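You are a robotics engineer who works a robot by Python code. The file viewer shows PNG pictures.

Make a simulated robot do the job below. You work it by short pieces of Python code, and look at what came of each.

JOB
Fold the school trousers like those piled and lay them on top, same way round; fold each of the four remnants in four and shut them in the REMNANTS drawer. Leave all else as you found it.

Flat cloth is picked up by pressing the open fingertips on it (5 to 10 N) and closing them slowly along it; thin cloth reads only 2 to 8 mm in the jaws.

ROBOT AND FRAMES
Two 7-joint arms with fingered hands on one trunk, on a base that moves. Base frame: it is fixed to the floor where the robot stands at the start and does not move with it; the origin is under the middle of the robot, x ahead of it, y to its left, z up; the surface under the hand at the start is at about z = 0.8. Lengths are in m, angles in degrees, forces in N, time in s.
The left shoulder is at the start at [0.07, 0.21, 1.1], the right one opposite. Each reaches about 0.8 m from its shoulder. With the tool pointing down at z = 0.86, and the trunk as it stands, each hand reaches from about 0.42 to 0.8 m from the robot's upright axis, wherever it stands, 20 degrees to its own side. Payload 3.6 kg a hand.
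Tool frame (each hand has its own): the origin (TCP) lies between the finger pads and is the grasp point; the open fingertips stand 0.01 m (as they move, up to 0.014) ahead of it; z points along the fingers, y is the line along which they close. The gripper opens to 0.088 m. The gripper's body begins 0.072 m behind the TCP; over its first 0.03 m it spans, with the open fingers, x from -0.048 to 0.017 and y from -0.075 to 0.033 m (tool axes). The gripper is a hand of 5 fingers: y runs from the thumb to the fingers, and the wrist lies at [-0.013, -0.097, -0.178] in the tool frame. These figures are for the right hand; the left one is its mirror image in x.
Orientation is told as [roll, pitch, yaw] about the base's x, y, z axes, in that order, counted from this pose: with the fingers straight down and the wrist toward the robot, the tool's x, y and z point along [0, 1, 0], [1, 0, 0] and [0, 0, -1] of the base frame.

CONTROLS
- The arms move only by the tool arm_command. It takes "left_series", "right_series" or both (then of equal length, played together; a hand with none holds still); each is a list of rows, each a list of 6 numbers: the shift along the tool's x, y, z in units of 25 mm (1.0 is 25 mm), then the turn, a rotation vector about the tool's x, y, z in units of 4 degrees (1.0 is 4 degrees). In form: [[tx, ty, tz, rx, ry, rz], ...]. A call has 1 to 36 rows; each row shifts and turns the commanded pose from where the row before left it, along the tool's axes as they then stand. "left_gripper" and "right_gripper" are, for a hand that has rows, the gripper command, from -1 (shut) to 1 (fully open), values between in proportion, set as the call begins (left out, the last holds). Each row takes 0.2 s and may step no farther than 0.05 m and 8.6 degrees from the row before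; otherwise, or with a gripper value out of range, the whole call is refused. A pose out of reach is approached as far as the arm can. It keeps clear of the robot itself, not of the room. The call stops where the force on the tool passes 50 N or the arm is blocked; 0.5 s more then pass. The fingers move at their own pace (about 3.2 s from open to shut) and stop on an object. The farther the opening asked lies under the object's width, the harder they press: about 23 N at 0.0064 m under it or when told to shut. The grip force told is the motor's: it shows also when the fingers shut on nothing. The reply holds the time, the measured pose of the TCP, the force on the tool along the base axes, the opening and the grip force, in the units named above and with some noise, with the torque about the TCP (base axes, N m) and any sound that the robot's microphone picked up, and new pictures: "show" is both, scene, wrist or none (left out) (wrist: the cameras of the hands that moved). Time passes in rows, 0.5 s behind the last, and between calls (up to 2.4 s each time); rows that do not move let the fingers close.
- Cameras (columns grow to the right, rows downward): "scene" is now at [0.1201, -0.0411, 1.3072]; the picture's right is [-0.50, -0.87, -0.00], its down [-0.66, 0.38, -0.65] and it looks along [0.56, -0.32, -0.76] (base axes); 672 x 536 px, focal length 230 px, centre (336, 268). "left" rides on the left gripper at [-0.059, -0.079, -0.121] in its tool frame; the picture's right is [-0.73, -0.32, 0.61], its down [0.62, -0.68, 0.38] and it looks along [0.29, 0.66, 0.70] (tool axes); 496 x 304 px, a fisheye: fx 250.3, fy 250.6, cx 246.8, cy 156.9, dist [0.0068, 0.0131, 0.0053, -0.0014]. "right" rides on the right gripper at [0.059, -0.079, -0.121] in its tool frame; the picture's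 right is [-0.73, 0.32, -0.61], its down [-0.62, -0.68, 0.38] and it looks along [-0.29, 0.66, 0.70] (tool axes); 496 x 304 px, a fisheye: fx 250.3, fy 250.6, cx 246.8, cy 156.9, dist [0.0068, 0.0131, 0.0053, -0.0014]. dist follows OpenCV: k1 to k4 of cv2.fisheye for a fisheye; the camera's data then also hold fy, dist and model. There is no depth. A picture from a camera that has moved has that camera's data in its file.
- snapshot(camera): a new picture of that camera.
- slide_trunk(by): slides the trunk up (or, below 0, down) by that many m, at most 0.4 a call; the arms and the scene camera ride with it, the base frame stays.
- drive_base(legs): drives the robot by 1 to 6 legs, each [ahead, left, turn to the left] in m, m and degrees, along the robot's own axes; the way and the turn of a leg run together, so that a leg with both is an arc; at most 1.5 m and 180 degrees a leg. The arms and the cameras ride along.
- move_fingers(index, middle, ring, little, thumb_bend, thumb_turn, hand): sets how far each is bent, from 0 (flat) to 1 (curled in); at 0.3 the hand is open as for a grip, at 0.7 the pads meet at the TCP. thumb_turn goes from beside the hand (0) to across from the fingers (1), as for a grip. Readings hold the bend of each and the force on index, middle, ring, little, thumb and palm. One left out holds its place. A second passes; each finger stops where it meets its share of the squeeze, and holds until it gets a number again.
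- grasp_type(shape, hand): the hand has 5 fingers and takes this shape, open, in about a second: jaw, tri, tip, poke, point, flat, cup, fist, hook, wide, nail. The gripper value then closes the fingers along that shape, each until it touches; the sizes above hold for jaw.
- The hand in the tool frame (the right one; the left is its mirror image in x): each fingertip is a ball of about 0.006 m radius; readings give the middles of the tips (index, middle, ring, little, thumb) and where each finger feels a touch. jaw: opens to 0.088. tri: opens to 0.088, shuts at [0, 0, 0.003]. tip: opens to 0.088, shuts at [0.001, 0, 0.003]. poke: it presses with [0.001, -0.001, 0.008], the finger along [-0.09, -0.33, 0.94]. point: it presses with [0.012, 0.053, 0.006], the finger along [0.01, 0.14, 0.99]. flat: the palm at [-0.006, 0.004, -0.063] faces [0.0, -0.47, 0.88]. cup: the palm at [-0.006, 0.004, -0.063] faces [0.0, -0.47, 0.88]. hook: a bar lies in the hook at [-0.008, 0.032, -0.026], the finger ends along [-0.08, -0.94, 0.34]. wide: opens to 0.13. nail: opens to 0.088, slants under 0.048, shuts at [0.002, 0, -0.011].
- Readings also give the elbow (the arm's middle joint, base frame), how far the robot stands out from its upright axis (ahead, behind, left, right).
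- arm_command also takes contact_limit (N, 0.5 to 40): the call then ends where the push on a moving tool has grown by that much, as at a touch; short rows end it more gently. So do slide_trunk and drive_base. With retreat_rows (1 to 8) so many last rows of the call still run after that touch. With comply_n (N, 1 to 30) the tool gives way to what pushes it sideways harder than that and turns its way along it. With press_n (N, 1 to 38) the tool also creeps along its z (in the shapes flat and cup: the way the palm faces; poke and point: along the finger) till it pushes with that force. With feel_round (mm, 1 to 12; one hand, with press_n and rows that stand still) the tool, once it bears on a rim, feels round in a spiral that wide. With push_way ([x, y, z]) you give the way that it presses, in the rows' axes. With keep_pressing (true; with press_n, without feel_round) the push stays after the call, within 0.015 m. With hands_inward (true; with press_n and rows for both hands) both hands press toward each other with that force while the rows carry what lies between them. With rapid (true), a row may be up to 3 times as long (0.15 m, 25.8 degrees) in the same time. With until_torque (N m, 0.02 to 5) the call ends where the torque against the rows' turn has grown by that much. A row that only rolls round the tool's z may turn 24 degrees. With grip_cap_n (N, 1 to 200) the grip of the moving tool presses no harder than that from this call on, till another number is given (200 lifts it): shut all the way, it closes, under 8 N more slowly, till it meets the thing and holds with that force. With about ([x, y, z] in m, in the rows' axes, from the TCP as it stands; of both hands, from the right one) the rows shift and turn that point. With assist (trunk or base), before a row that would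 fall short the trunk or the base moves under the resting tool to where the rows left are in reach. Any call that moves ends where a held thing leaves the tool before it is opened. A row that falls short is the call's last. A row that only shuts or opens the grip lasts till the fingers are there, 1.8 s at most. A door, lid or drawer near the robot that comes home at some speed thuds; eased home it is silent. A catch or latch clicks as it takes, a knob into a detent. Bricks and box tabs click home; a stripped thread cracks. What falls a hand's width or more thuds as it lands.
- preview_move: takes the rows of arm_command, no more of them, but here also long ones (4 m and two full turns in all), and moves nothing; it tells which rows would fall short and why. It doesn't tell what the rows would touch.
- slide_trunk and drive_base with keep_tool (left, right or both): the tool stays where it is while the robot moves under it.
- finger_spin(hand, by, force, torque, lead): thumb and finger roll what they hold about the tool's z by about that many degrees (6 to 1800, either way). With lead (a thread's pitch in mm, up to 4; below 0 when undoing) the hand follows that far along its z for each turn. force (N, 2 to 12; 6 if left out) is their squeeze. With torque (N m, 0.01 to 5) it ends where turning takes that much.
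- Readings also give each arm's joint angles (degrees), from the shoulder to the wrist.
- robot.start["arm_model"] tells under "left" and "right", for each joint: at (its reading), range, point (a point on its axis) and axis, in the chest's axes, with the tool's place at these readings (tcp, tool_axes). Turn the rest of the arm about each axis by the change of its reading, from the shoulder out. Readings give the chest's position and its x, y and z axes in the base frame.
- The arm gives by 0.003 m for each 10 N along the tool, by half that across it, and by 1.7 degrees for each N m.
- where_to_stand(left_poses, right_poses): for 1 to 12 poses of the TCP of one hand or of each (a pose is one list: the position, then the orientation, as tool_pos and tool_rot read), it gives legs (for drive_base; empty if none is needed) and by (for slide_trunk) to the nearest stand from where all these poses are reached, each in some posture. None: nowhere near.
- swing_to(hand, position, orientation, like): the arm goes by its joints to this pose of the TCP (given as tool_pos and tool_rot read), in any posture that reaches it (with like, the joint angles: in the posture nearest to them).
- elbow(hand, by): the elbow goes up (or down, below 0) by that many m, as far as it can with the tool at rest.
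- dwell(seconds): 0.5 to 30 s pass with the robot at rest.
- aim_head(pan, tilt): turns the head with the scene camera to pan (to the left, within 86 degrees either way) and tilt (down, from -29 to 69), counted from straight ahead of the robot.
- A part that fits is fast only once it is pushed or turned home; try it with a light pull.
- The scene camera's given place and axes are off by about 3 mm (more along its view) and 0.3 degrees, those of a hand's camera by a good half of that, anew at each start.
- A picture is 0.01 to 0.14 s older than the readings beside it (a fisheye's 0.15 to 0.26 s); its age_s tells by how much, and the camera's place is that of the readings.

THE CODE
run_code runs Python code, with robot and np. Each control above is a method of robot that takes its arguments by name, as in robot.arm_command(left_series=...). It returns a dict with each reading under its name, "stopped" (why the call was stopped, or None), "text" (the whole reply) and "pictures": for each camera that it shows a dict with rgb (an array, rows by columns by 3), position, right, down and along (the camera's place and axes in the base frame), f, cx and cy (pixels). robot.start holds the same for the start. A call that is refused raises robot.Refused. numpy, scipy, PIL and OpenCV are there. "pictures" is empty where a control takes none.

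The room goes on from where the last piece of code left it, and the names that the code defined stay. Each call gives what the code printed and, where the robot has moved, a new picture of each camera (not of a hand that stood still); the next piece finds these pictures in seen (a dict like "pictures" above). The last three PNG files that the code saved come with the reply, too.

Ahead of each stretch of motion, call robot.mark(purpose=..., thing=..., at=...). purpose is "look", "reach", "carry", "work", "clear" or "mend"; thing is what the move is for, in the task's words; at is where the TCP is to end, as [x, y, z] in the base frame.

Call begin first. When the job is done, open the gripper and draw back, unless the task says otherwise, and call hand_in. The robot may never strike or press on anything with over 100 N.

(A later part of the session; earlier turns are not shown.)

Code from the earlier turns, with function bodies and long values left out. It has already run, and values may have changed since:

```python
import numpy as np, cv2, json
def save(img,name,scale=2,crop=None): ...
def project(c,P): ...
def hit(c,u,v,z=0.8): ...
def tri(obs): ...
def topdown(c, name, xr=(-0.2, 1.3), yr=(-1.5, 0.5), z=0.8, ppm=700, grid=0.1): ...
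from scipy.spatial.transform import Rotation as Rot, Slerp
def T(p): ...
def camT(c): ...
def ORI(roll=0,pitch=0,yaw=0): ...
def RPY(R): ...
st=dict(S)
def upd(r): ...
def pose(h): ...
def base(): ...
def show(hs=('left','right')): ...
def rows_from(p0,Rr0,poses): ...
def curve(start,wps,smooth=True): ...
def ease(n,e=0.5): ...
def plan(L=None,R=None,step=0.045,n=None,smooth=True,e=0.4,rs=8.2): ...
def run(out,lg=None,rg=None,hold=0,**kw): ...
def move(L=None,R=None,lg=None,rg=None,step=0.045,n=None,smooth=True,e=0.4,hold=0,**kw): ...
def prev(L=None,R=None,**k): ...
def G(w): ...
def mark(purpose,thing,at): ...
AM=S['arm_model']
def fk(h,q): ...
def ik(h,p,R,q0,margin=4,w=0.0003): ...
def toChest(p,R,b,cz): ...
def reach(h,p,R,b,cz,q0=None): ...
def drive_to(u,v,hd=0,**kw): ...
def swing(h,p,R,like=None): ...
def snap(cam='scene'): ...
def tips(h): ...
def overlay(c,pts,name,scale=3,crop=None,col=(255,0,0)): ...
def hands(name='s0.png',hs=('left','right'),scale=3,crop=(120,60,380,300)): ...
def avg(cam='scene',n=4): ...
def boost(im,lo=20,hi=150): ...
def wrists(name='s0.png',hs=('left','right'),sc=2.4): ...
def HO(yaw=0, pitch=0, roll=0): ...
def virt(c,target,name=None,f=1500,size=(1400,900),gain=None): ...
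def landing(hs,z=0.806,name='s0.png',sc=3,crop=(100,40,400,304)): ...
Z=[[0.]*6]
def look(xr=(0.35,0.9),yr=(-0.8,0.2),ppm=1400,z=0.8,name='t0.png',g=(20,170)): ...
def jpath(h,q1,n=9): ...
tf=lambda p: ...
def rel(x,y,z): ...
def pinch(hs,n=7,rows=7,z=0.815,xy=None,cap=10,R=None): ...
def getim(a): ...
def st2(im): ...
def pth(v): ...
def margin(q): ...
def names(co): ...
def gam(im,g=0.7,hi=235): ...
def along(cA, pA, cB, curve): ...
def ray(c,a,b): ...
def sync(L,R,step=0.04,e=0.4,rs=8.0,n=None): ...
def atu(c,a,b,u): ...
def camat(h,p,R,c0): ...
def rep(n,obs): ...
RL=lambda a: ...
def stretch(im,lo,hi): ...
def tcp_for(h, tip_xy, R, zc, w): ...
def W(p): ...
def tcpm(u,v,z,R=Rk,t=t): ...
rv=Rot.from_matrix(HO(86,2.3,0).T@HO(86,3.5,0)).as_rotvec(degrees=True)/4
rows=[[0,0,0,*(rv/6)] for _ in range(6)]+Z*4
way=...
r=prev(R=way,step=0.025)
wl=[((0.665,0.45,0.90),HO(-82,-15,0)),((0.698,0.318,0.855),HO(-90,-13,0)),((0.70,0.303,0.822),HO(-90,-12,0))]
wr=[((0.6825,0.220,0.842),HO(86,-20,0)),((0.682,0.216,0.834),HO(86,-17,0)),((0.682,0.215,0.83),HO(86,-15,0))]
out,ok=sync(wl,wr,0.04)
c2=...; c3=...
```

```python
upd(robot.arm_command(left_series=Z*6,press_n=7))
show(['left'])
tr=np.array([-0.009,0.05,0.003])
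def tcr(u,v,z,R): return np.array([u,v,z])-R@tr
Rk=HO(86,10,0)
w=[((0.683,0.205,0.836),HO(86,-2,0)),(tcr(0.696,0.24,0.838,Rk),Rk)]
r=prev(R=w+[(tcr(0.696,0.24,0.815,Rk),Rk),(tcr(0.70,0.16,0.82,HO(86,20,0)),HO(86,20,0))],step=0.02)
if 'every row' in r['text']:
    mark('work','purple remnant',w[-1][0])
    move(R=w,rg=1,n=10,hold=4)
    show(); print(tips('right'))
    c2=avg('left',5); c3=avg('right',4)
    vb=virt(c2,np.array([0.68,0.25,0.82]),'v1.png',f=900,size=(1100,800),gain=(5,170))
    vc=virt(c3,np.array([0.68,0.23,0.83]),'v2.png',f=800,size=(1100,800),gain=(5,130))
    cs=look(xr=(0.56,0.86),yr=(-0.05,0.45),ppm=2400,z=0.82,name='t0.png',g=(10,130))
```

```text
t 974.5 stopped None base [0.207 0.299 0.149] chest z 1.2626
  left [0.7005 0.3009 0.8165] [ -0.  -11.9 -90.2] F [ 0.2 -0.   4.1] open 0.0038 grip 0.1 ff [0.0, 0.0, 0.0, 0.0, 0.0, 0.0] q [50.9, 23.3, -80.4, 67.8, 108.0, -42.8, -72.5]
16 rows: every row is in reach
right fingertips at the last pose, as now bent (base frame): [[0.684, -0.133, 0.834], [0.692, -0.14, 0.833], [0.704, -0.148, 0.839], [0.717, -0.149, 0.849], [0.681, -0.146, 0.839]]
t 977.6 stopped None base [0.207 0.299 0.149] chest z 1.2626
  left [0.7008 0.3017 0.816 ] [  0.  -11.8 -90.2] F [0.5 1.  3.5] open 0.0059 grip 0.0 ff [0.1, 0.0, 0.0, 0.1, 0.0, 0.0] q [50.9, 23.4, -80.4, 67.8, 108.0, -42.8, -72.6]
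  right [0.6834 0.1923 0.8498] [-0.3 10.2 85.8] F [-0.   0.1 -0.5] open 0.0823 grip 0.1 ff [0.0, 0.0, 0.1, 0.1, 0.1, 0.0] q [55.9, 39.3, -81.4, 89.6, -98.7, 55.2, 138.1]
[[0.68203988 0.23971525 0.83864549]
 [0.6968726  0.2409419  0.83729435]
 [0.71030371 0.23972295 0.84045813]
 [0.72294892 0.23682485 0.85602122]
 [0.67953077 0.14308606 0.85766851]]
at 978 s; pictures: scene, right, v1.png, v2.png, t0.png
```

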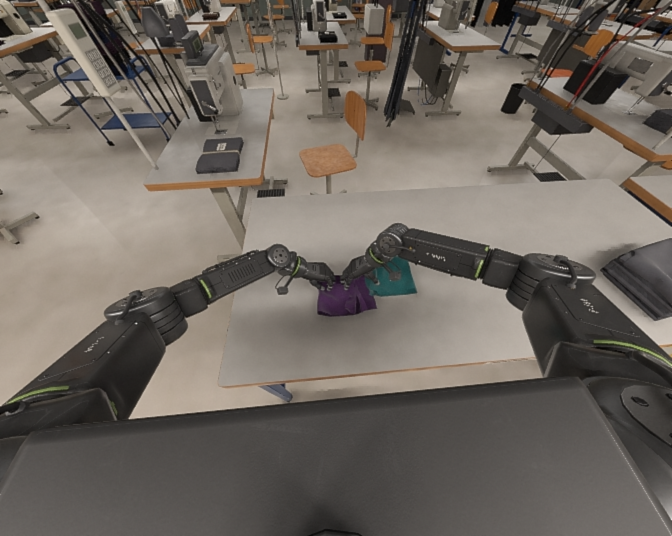

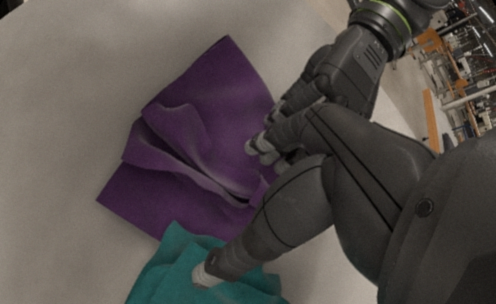

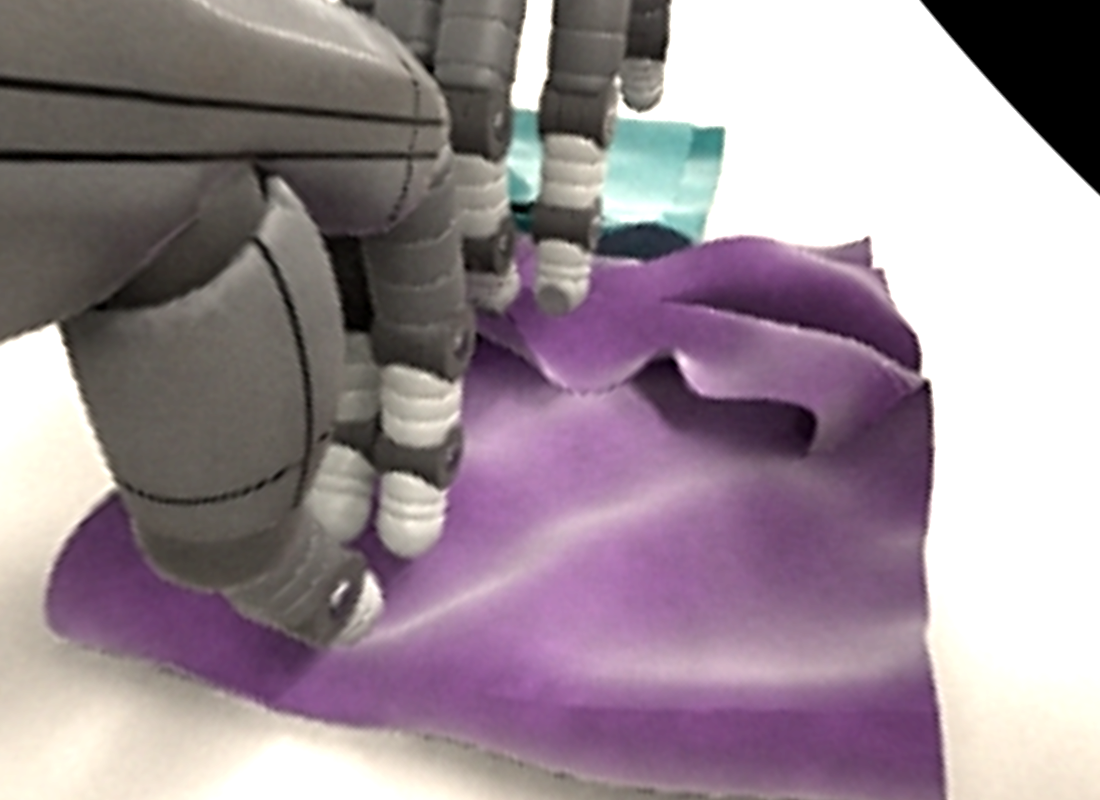

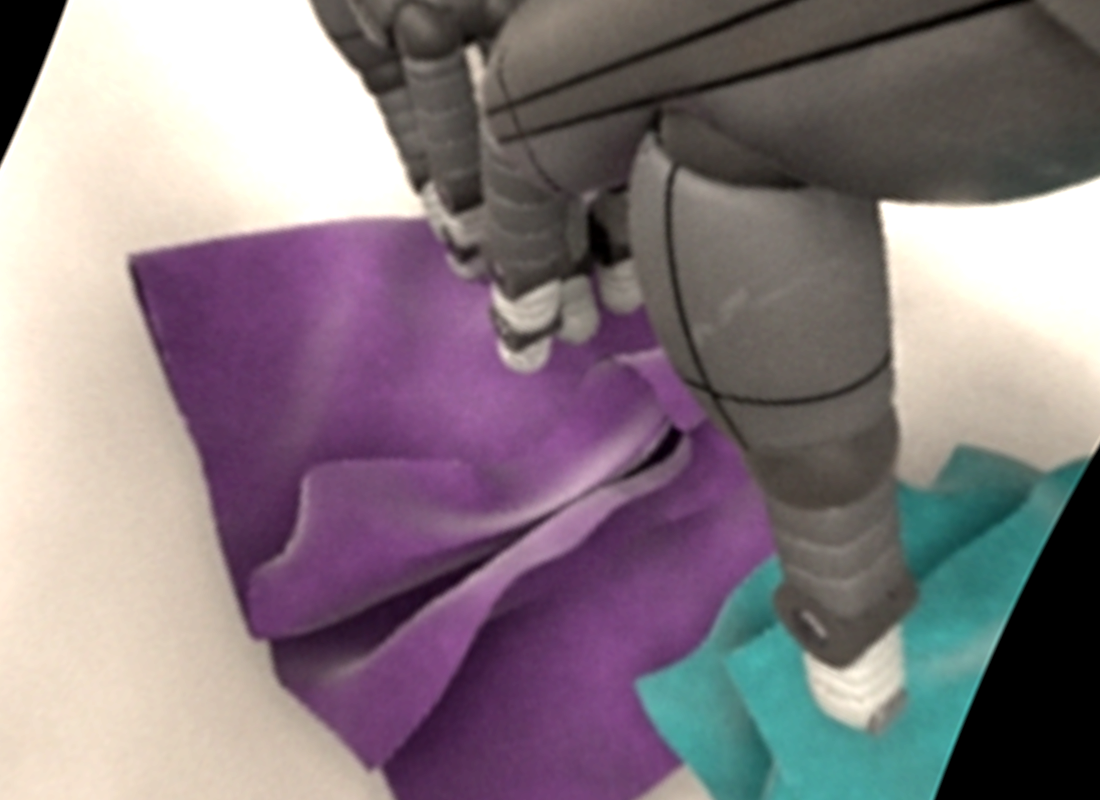

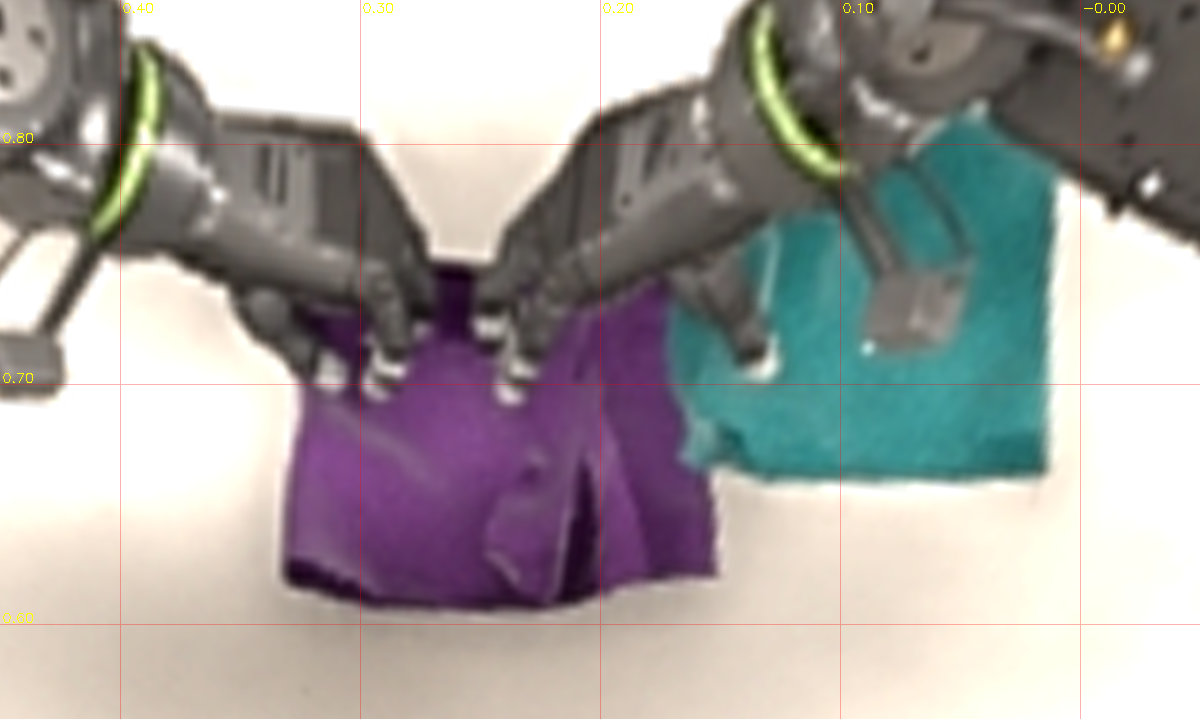

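```python
print(tri([(vb,580,390),(vc,590,375)]),tri([(vb,805,455),(vc,305,470)]),tri([(vb,678,350),(vc,465,462)]),tri([(vb,925,380),(vc,255,638)]),tri([(vb,885,270),(vc,372,770)]),tri([(vb,640,225),(vc,637,682)]),sep='\n')
```

```text
(array([0.68594023, 0.23555407, 0.81878577]), [array([-40.3, -22.1]), array([-32.6,  24.8])])
(array([0.6267159 , 0.25294261, 0.81691332]), [array([7.7, 1.2]), array([ 5.9, -2.5])])
(array([0.65635938, 0.22976688, 0.82417169]), [array([-0.3, -0.1]), array([-0.3,  0.2])])
(array([0.60175258, 0.2201188 , 0.8187539 ]), [array([7.3, 0.2]), array([ 7.2, -2.7])])
(array([0.6102644 , 0.18189867, 0.82743296]), [array([2.3, 0.1]), array([ 2.9, -1.5])])
(array([0.66685229, 0.16877418, 0.82663691]), [array([27.7,  8.8]), array([ 31.5, -26.8])])
at 978 s; pictures: none, as the robot has not moved
```

```python
Ra,Rb_,Rc=HO(86,10,0),HO(86,16,0),HO(86,19,0)
w=[(tcr(0.697,0.249,0.83,Ra),Ra),(tcr(0.697,0.248,0.8145,Ra),Ra),(tcr(0.70,0.22,0.8135,Rb_),Rb_),(tcr(0.705,0.19,0.816,Rc),Rc),(tcr(0.706,0.172,0.825,Rc),Rc),(tcr(0.695,0.175,0.86,Rb_),Rb_),(tcr(0.645,0.245,0.862,Ra),Ra),(tcr(0.634,0.268,0.845,Ra),Ra)]
r=prev(R=w,step=0.016)
if 'every row' in r['text']:
    mark('work','purple remnant',w[4][0])
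    move(R=w,step=0.016)
    show(); print(tips('right'))
    c2=avg('left',5); c3=avg('right',4)
    vb=virt(c2,np.array([0.68,0.25,0.82]),'v1.png',f=900,size=(1100,800),gain=(5,170))
    vc=virt(c3,np.array([0.67,0.22,0.82]),'v2.png',f=800,size=(1100,800),gain=(5,130))
    cs=look(xr=(0.56,0.86),yr=(-0.05,0.45),ppm=2400,z=0.82,name='t0.png',g=(10,130))
```

```text
25 rows: every row is in reach
right fingertips at the last pose, as now bent (base frame): [[0.674, 0.029, 0.845], [0.688, 0.025, 0.845], [0.701, 0.019, 0.847], [0.712, 0.013, 0.863], [0.639, -0.061, 0.864]]
t 983.2 stopped None base [0.207 0.299 0.149] chest z 1.2638
  left [0.7006 0.3016 0.8158] [  0.  -11.8 -90.1] F [0.1 1.  3.3] open 0.0068 grip 0.0 ff [0.1, 0.1, 0.1, 0.0, 0.0, 0.1] q [50.7, 23.2, -80.4, 67.5, 108.1, -42.8, -72.9]
  right [0.6217 0.2203 0.8568] [ 0.4  9.8 86. ] F [ 0.1 -0.4  0.1] open 0.0823 grip 0.1 ff [0.0, 0.1, 0.0, 0.0, 0.0, 0.1] q [53.7, 42.1, -83.8, 103.9, -107.9, 54.3, 152.4]
[[0.62015289 0.26777238 0.84603288]
 [0.63496744 0.26903051 0.84452085]
 [0.64834341 0.26788064 0.84791514]
 [0.66126306 0.26480429 0.86291376]
 [0.61799091 0.1709942  0.86432715]]
at 983 s; pictures: scene, right, v1.png, v2.png, t0.png
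```

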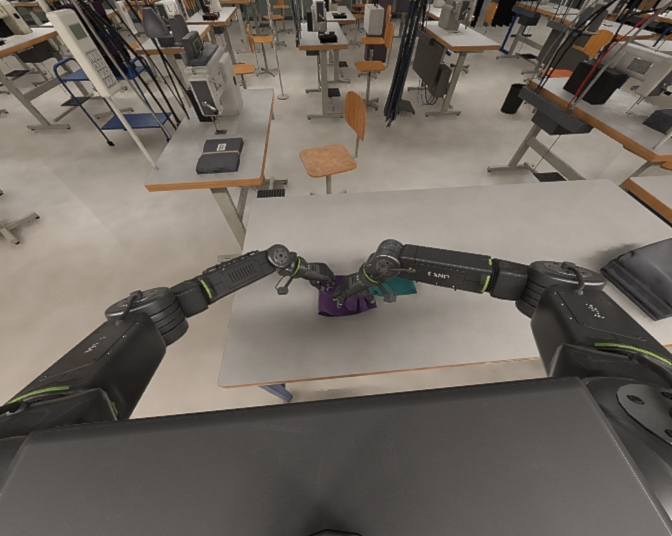

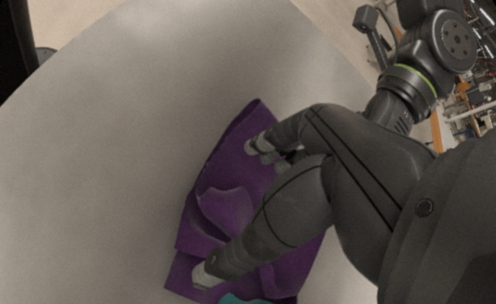

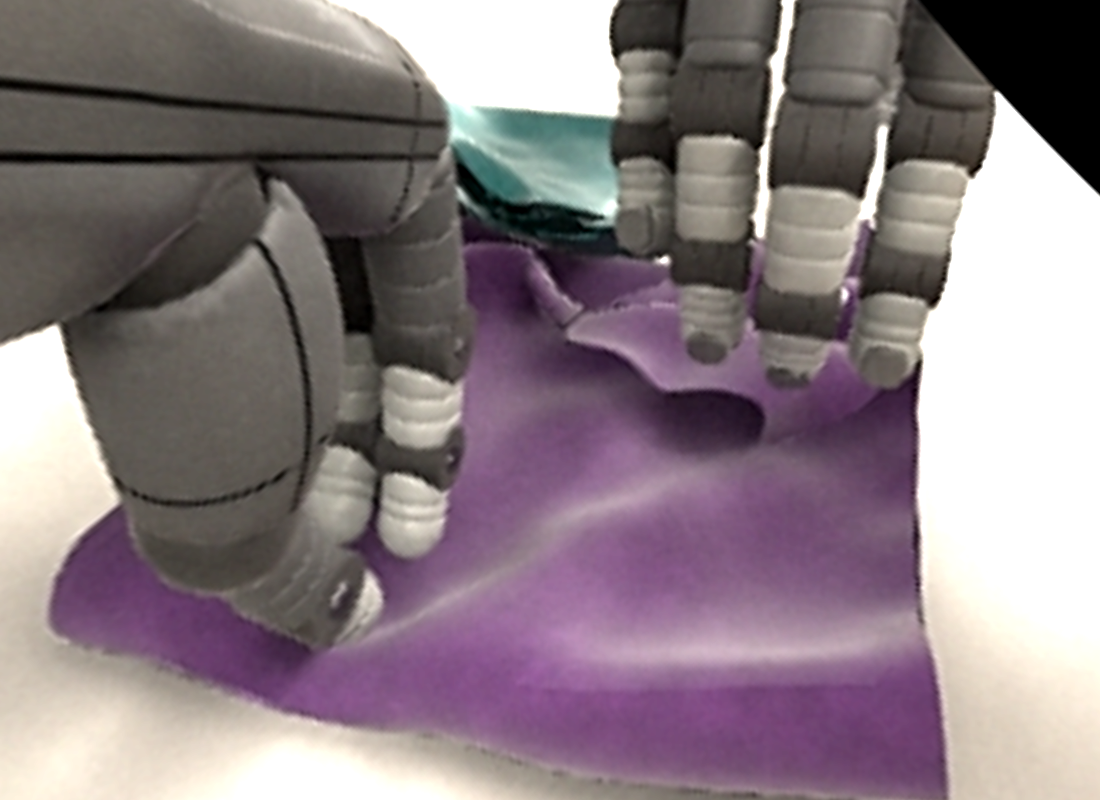

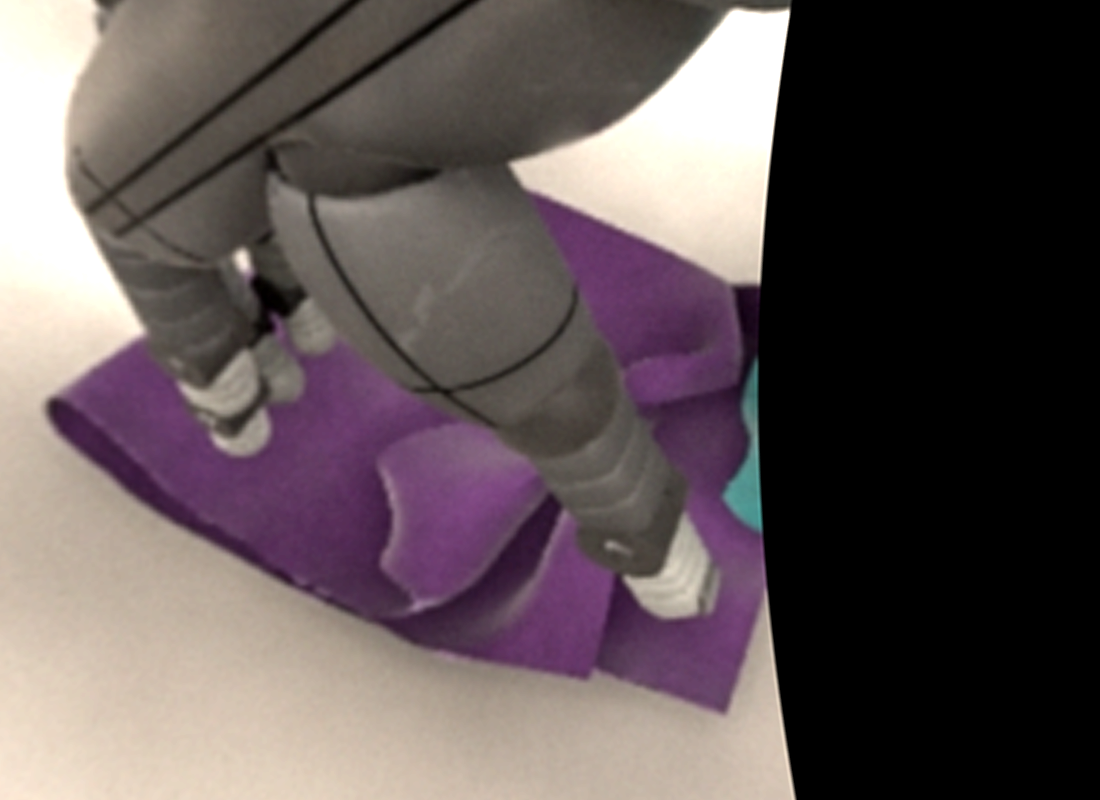

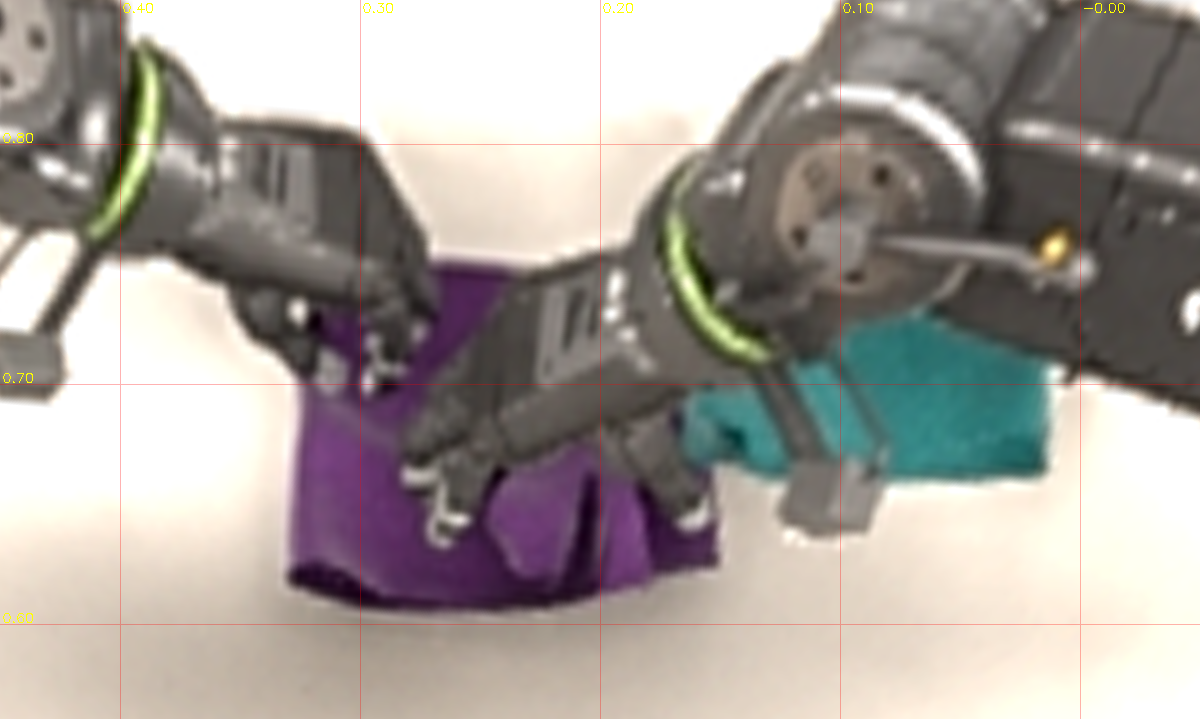

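```python
w=[(tcr(0.636,0.267,0.8135,Ra),Ra),(tcr(0.643,0.24,0.8125,Rb_),Rb_),(tcr(0.65,0.205,0.8145,Rb_),Rb_),(tcr(0.651,0.172,0.821,Rc),Rc),(tcr(0.665,0.155,0.87,Rb_),Rb_)]
r=prev(R=w,step=0.016)
if 'every row' in r['text']:
    mark('work','purple remnant',w[3][0])
    move(R=w,step=0.016)
    show(); print(tips('right'))
    c2=avg('left',5); c3=avg('right',4)
    vb=virt(c2,np.array([0.68,0.25,0.82]),'v1.png',f=900,size=(1100,800),gain=(5,170))
    vc=virt(c3,np.array([0.67,0.22,0.82]),'v2.png',f=1000,size=(1100,800),gain=(5,130))
    cs=look(xr=(0.56,0.86),yr=(-0.05,0.45),ppm=2400,z=0.82,name='t0.png',g=(10,130))
```

```text
16 rows: every row is in reach
right fingertips at the last pose, as now bent (base frame): [[0.663, -0.088, 0.87], [0.677, -0.092, 0.87], [0.69, -0.097, 0.873], [0.702, -0.102, 0.888], [0.628, -0.175, 0.899]]
t 986.8 stopped None base [0.207 0.299 0.149] chest z 1.2639
  left [0.7007 0.3015 0.816 ] [  0.  -11.8 -90.1] F [0.1 1.5 4.1] open 0.005 grip 0.1 ff [0.1, 0.0, 0.0, 0.0, 0.0, 0.1] q [50.7, 23.2, -80.4, 67.5, 108.1, -42.8, -72.9]
  right [0.6527 0.1083 0.8862] [ 0.1 16.2 86. ] F [ 0.1  0.4 -1. ] open 0.0823 grip 0.0 ff [0.1, 0.1, 0.1, 0.0, 0.0, 0.0] q [58.5, 53.4, -81.5, 101.8, -98.0, 61.0, 138.5]
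[[0.65105547 0.15426989 0.87020812]
 [0.66586447 0.15536676 0.86852571]
 [0.6792505  0.1546165  0.87199144]
 [0.69221215 0.15324586 0.88720514]
 [0.64906772 0.06013444 0.89918977]]
at 987 s; pictures: scene, right, v1.png, v2.png, t0.png
```

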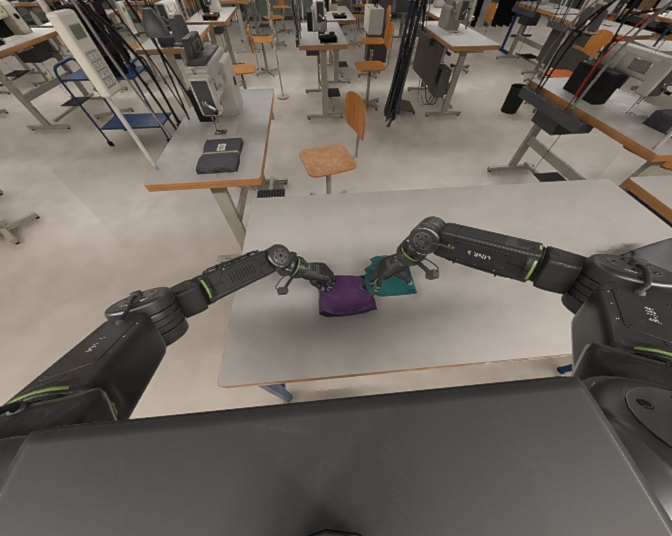

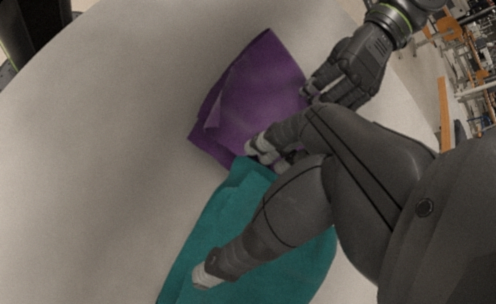

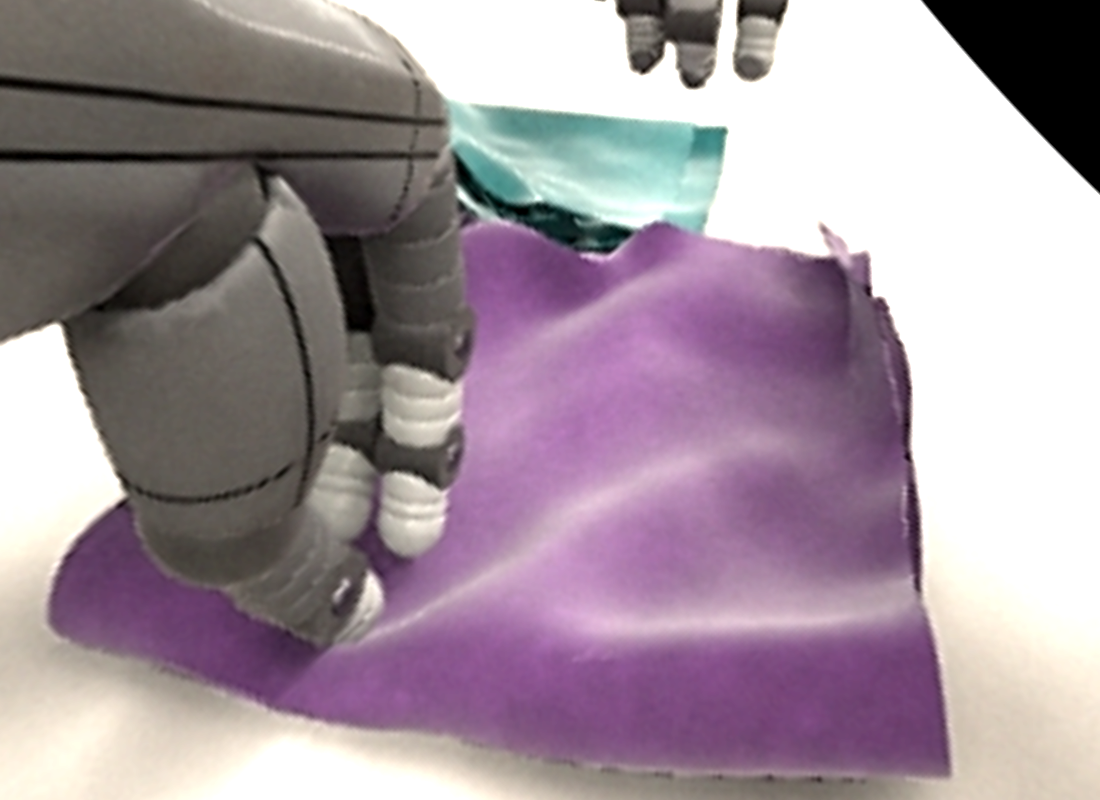

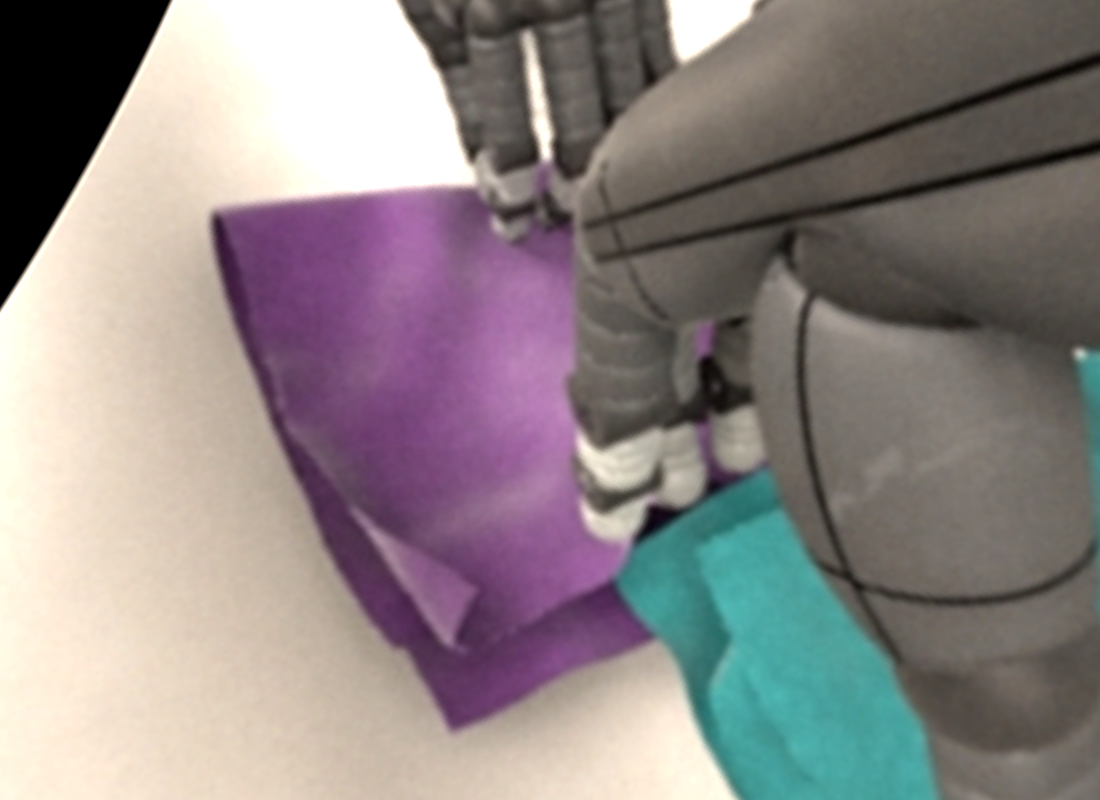

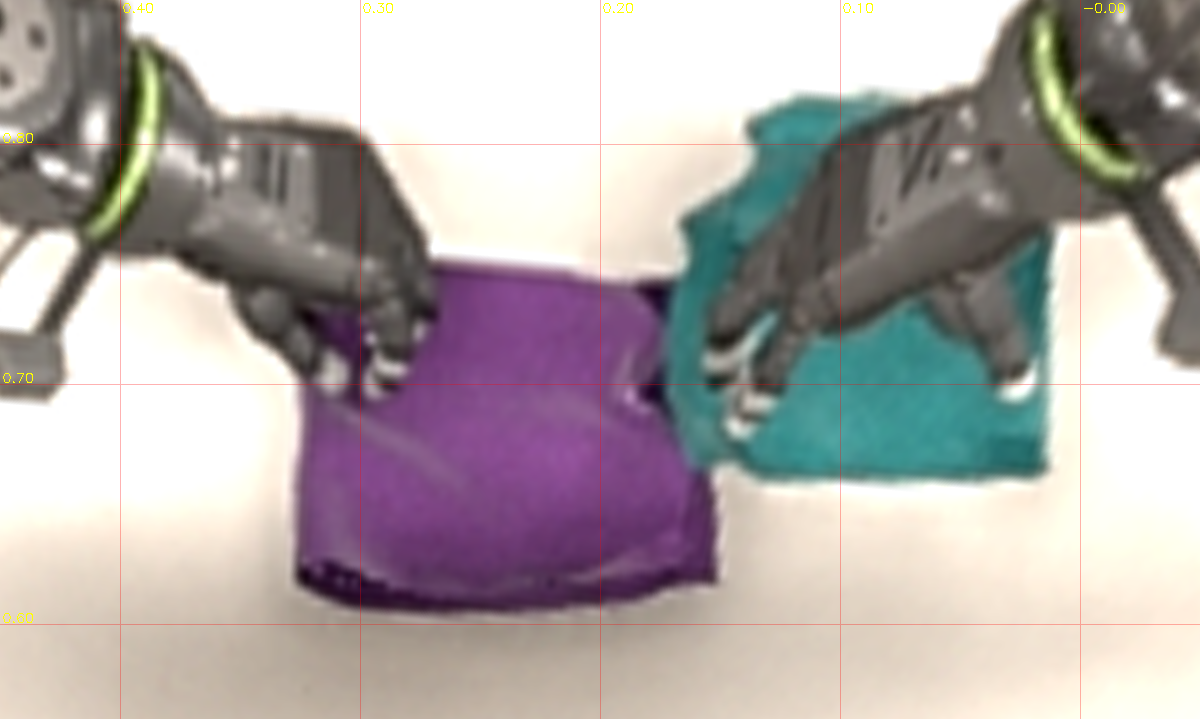

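```python
ql=[52,30,-80,76,98,-50,-66]; qr=[47,32,-65,70,-90,55,120]
for cz in (1.10,1.16,1.22,1.26):
  for bu in (-0.12,-0.2):
    b=(bu,-0.80,0)
    for pt in (0,18):
        a=reach('left',(0.27,-0.663,0.70),HO(-90,pt,0),b,cz,q0=ql); c_=reach('right',(0.32,-0.937,0.715),HO(90,pt,0),b,cz,q0=qr)
        a2=reach('left',(0.27,-0.68,0.93),HO(-90,pt,0),b,cz,q0=ql); c2_=reach('right',(0.32,-0.92,0.93),HO(90,pt,0),b,cz,q0=qr)
        print(cz,bu,pt,'L',a[0],a[1],a[2][2],'R',c_[0],c_[1],c_[2][2],'| high',a2[1],c2_[1])
print(AM['left']['range']); print(AM['right']['range'])
```

```text
1.1 -0.12 0 L [ 49.  55. -81. 107.  89. -46. -50.] 0.0 0.97 R [ 44.  48. -66.  97. -90.  58. 124.] 0.0 0.95 | high 0.0 0.0
1.1 -0.12 18 L [ 54.  47. -84. 110.  69. -63. -29.] 0.0 0.97 R [  51.   42.  -72.  100. -108.   70.  142.] 0.0 0.95 | high 0.0 0.0
1.1 -0.2 0 L [ 54.  45. -79.  88.  98. -52. -61.] 0.0 0.97 R [ 51.  37. -64.  75. -86.  65. 113.] 0.0 0.94 | high 0.0 0.0
1.1 -0.2 18 L [ 61.  39. -86.  90.  80. -62. -41.] 0.0 0.98 R [  58.   33.  -73.   78. -101.   70.  129.] 0.0 0.96 | high 0.0 0.0
1.16 -0.12 0 L [ 45.  50. -83.  97.  90. -41. -58.] 0.0 1.01 R [ 40.  44. -67.  88. -91.  54. 117.] 0.0 0.98 | high 0.0 0.0
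1.16 -0.12 18 L [ 49.  44. -86. 101.  66. -56. -33.] 0.0 1.0 R [  46.   39.  -74.   92. -111.   64.  137.] 0.0 0.99 | high 0.0 0.0
1.16 -0.2 0 L [ 49.  40. -79.  78.  99. -49. -70.] 0.0 1.0 R [ 47.  31. -64.  64. -86.  61. 104.] 0.0 0.98 | high 0.0 0.0
1.16 -0.2 18 L [ 56.  35. -88.  81.  79. -56. -46.] 0.0 1.01 R [  53.   29.  -75.   68. -102.   64.  123.] 0.0 1.0 | high 0.0 0.0
1.22 -0.12 0 L [ 40.  44. -83.  85.  94. -38. -68.] 0.0 1.04 R [ 36.  38. -67.  76. -89.  50. 107.] 0.0 1.02 | high 0.0 0.0
1.22 -0.12 18 L [ 44.  39. -87.  90.  65. -50. -38.] 0.0 1.04 R [  43.   34.  -76.   81. -111.   57.  131.] 0.0 1.03 | high 0.0 0.0
1.22 -0.2 0 L [ 44.  33. -77.  64. 102. -47. -81.] 0.0 1.03 R [ 44.  24. -63.  48. -84.  59.  92.] 0.0 1.02 | high 0.0 0.0
1.22 -0.2 18 L [ 52.  29. -90.  69.  81. -49. -54.] 0.0 1.05 R [  50.   22.  -75.   55. -101.   58.  115.] 0.0 1.04 | high 0.0 0.0
1.26 -0.12 0 L [ 36.  39. -82.  75.  97. -37. -77.] 0.0 1.06 R [ 34.  33. -66.  66. -87.  49.  99.] 0.0 1.04 | high 0.0 0.0
1.26 -0.12 18 L [ 42.  35. -89.  81.  67. -45. -43.] 0.0 1.06 R [  41.   30.  -77.   72. -110.   52.  126.] 0.0 1.05 | high 0.0 0.0
1.26 -0.2 0 L [ 41.  26. -75.  51. 105. -48. -91.] 0.0 1.05 R [ 44.  15. -60.  29. -82.  59.  79.] 0.0 1.06 | high 0.0 0.0
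1.26 -0.2 18 L [ 49.  24. -90.  58.  84. -46. -61.] 0.0 1.07 R [ 48.  16. -75.  41. -99.  55. 106.] 0.0 1.06 | high 0.0 0.0
[[-66.0, 170.0], [-23.0, 147.0], [-147.0, 147.0], [2.0, 144.0], [-164.0, 164.0], [-81.0, 81.0], [-172.0, 172.0]]
[[-66.0, 170.0], [-23.0, 147.0], [-147.0, 147.0], [2.0, 144.0], [-164.0, 164.0], [-81.0, 81.0], [-172.0, 172.0]]
at 987 s; pictures: none, as the robot has not moved
```

```python
wl=[((0.699,0.303,0.835),HO(-90,-9,0)),((0.692,0.306,0.846),HO(-92,-6,0)),((0.686,0.309,0.843),HO(-93,-4,0))]
wr=[((0.685,0.08,0.885),HO(86,8,0)),((0.722,0.04,0.868),HO(86,0,0)),((0.735,0.025,0.843),HO(86,-3,0))]
out,ok=sync(wl,wr,0.02,n=10)
if ok:
    mark('reach','purple and teal remnants',wr[-1][0])
    run(out,lg=G(0.036),rg=G(0.036))
    show(); print(tips('left')); print(tips('right'))
    landing(['left','right'],z=0.803,sc=2.4,crop=(100,20,400,304))
    cs=look(xr=(0.56,0.86),yr=(-0.08,0.42),ppm=2400,z=0.81,name='t0.png',g=(10,130))
```

```text
10 rows; dist [0.214 0.218 0.225 0.233 0.244 0.256 0.266 0.275 0.283 0.288] every row is in reach
t 989.9 stopped None base [0.207 0.299 0.149] chest z 1.2639
  left [0.686  0.3088 0.8413] [  0.1  -4.3 -93. ] F [-0.2  0.8  0.7] open 0.0365 grip 0.0 ff [0.1, 0.1, 0.0, 0.1, 0.0, 0.0] q [57.3, 26.3, -86.7, 77.8, 98.7, -44.4, -57.9]
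  right [0.7357 0.0243 0.8431] [-0.3 -3.1 86. ] F [-0.7  0.7  0.5] open 0.0355 grip 0.0 ff [0.1, 0.0, 0.0, 0.1, 0.0, 0.0] q [51.1, 46.0, -68.6, 58.4, -65.4, 65.0, 87.3]
[[0.67988512 0.28480791 0.84010691]
 [0.69356597 0.28406697 0.83963216]
 [0.70777108 0.28393649 0.84362312]
 [0.72073788 0.28327659 0.85307175]
 [0.68737883 0.3330647  0.83666358]]
[[7.32384658e-01 4.85404775e-02 8.41664922e-01]
 [7.46828185e-01 4.72331548e-02 8.41824361e-01]
 [7.59454989e-01 4.72879810e-02 8.43242397e-01]
 [7.74030548e-01 4.72769745e-02 8.54488861e-01]
 [7.34104092e-01 8.14691045e-04 8.38417946e-01]]
at 990 s; pictures: scene, right, left, s0.png, t0.png
```

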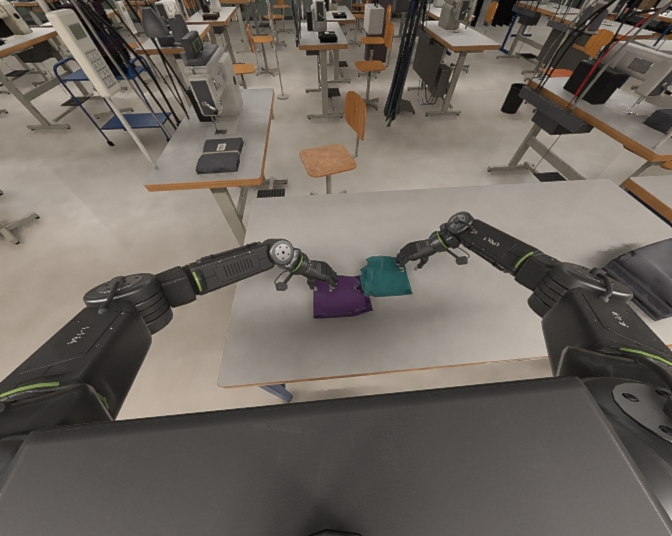

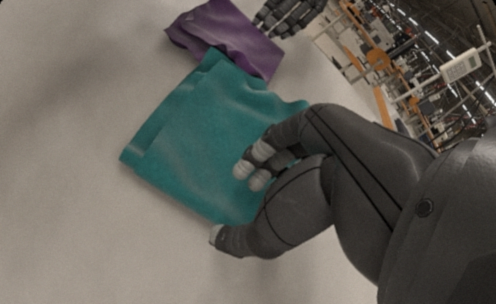

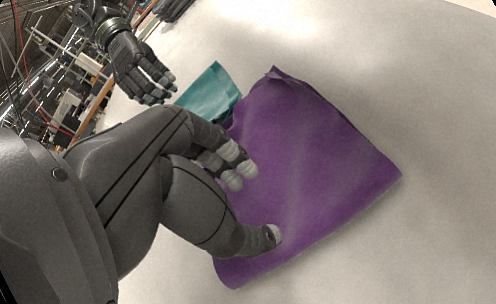

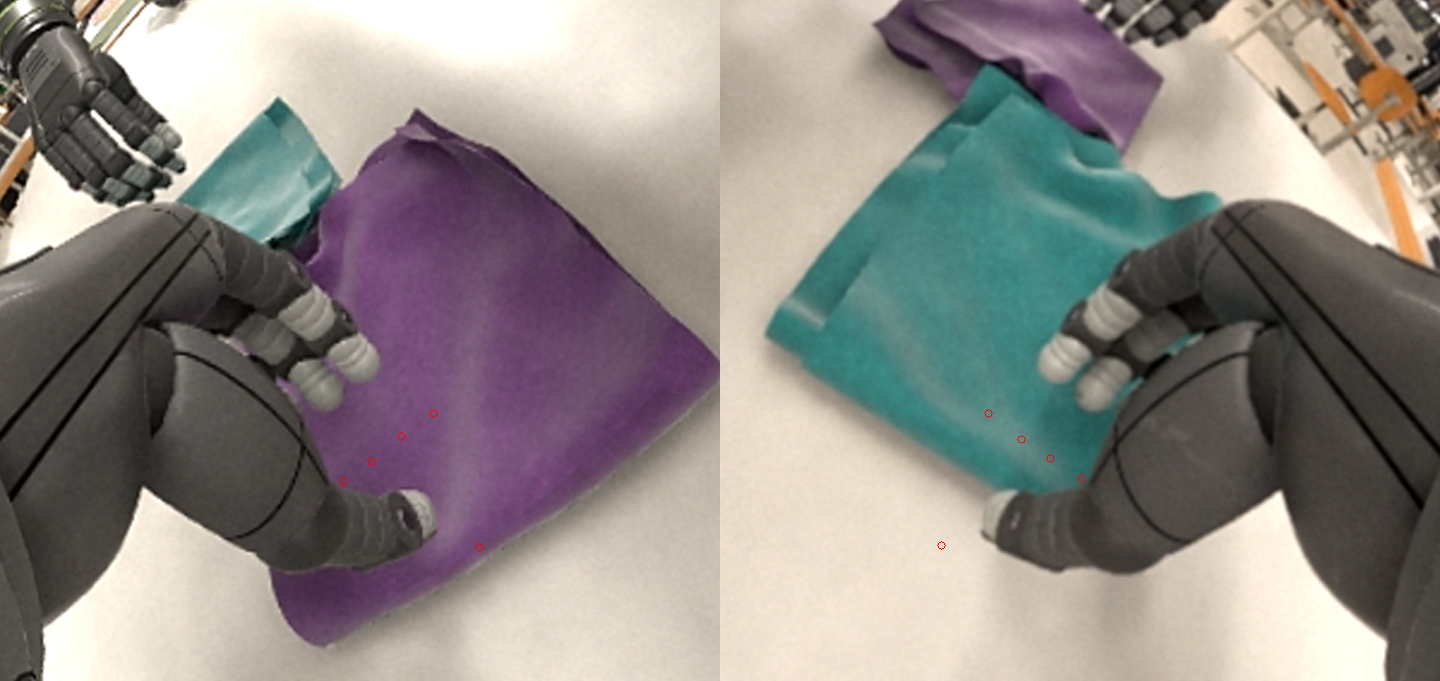

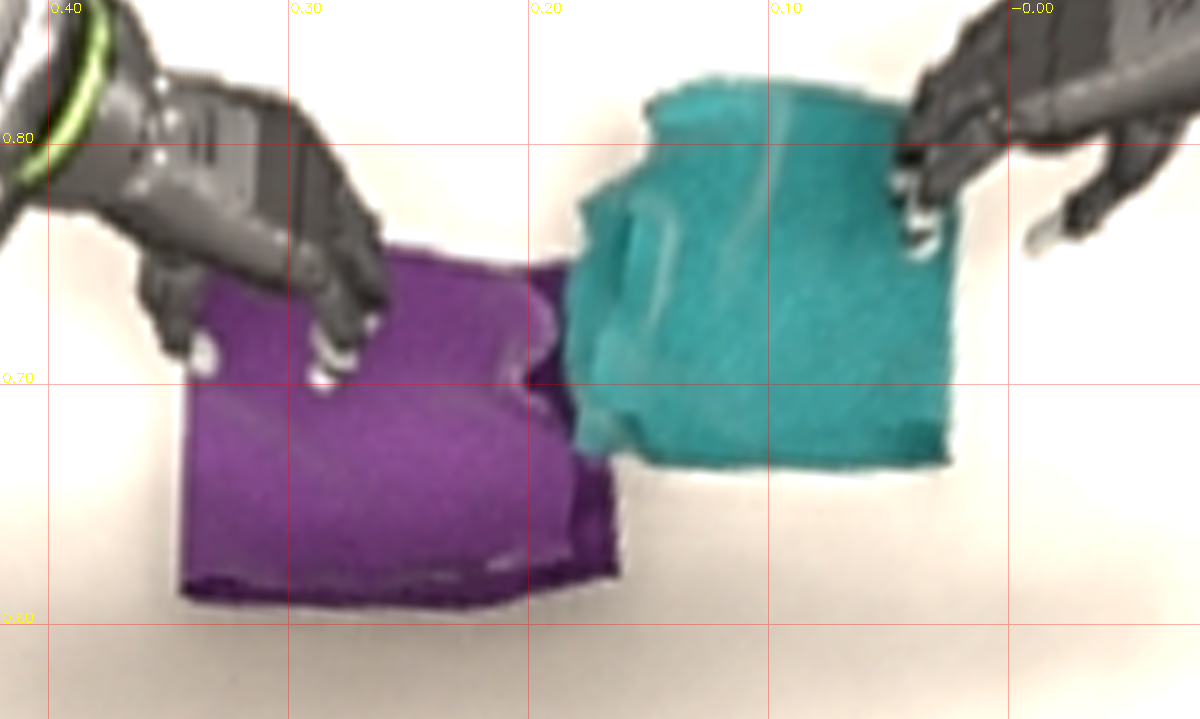

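```python
cl=avg('left',4); cr=avg('right',4)
def lp(x,y): return (100+x/2.4,20+y/2.4)
print([np.round(hit(cl,*lp(*p),0.805),4) for p in [(330,645),(480,562),(600,480),(715,390)]])
print([np.round(hit(cr,*lp(p[0]-720,p[1]),0.806),4) for p in [(770,340),(860,415),(930,462),(985,492)]])
```

```text
[array([0.743 , 0.3269, 0.805 ]), array([0.6886, 0.3332, 0.805 ]), array([0.6503, 0.3343, 0.805 ]), array([0.6161, 0.333 , 0.805 ])]
[array([0.6677, 0.0281, 0.806 ]), array([0.6974, 0.0234, 0.806 ]), array([0.721 , 0.0224, 0.806 ]), array([0.7403, 0.0234, 0.806 ])]
at 990 s; pictures: none, as the robot has not moved
```

```python
RLp=HO(-92,-5,0); RRp=HO(87,-3,0)
mark('reach','purple and teal remnants',(0.735,0.037,0.812))
move(L=[((0.685,0.323,0.835),RLp),((0.685,0.324,0.817),RLp)],R=[((0.735,0.036,0.835),RRp),((0.735,0.037,0.816),RRp)],step=0.012)
upd(robot.arm_command(left_series=Z*5,right_series=Z*5,press_n=8))
show(); print(tips('left')[[0,1,4]]); print(tips('right')[[0,1,4]])
print(T(st['left_wrist_torque']),T(st['right_wrist_torque']))
landing(['left','right'],z=0.803,sc=2.4,crop=(100,20,400,304))
```

```text
t 992.6 stopped None base [0.207 0.299 0.249] chest z 1.2641
  left [0.6843 0.3242 0.8118] [  0.   -4.7 -92. ] F [0.2 1.9 9.8] open 0.0367 grip 0.0 ff [0.0, 0.0, 0.0, 0.0, 8.9, 0.0] q [53.2, 26.3, -85.0, 73.4, 100.2, -43.6, -64.0]
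  right [0.7348 0.0381 0.8113] [-0.1 -3.  87. ] F [-0.3 -0.3  7.3] open 0.0356 grip 0.0 ff [0.0, 0.0, 0.0, 0.0, 4.1, 0.1] q [49.7, 40.7, -68.9, 51.1, -65.5, 64.4, 82.8]
[[0.67860494 0.30010345 0.81078481]
 [0.69240656 0.29991613 0.8105609 ]
 [0.68525479 0.34845774 0.80699373]]
[[0.73025571 0.06150464 0.80919832]
 [0.74562961 0.06060554 0.80931979]
 [0.73376902 0.01311467 0.80688591]]
[0.22917603 0.04447863 0.01      ] [-0.12415184  0.01692104  0.05      ]
at 993 s; pictures: scene, right, left, s0.png
```

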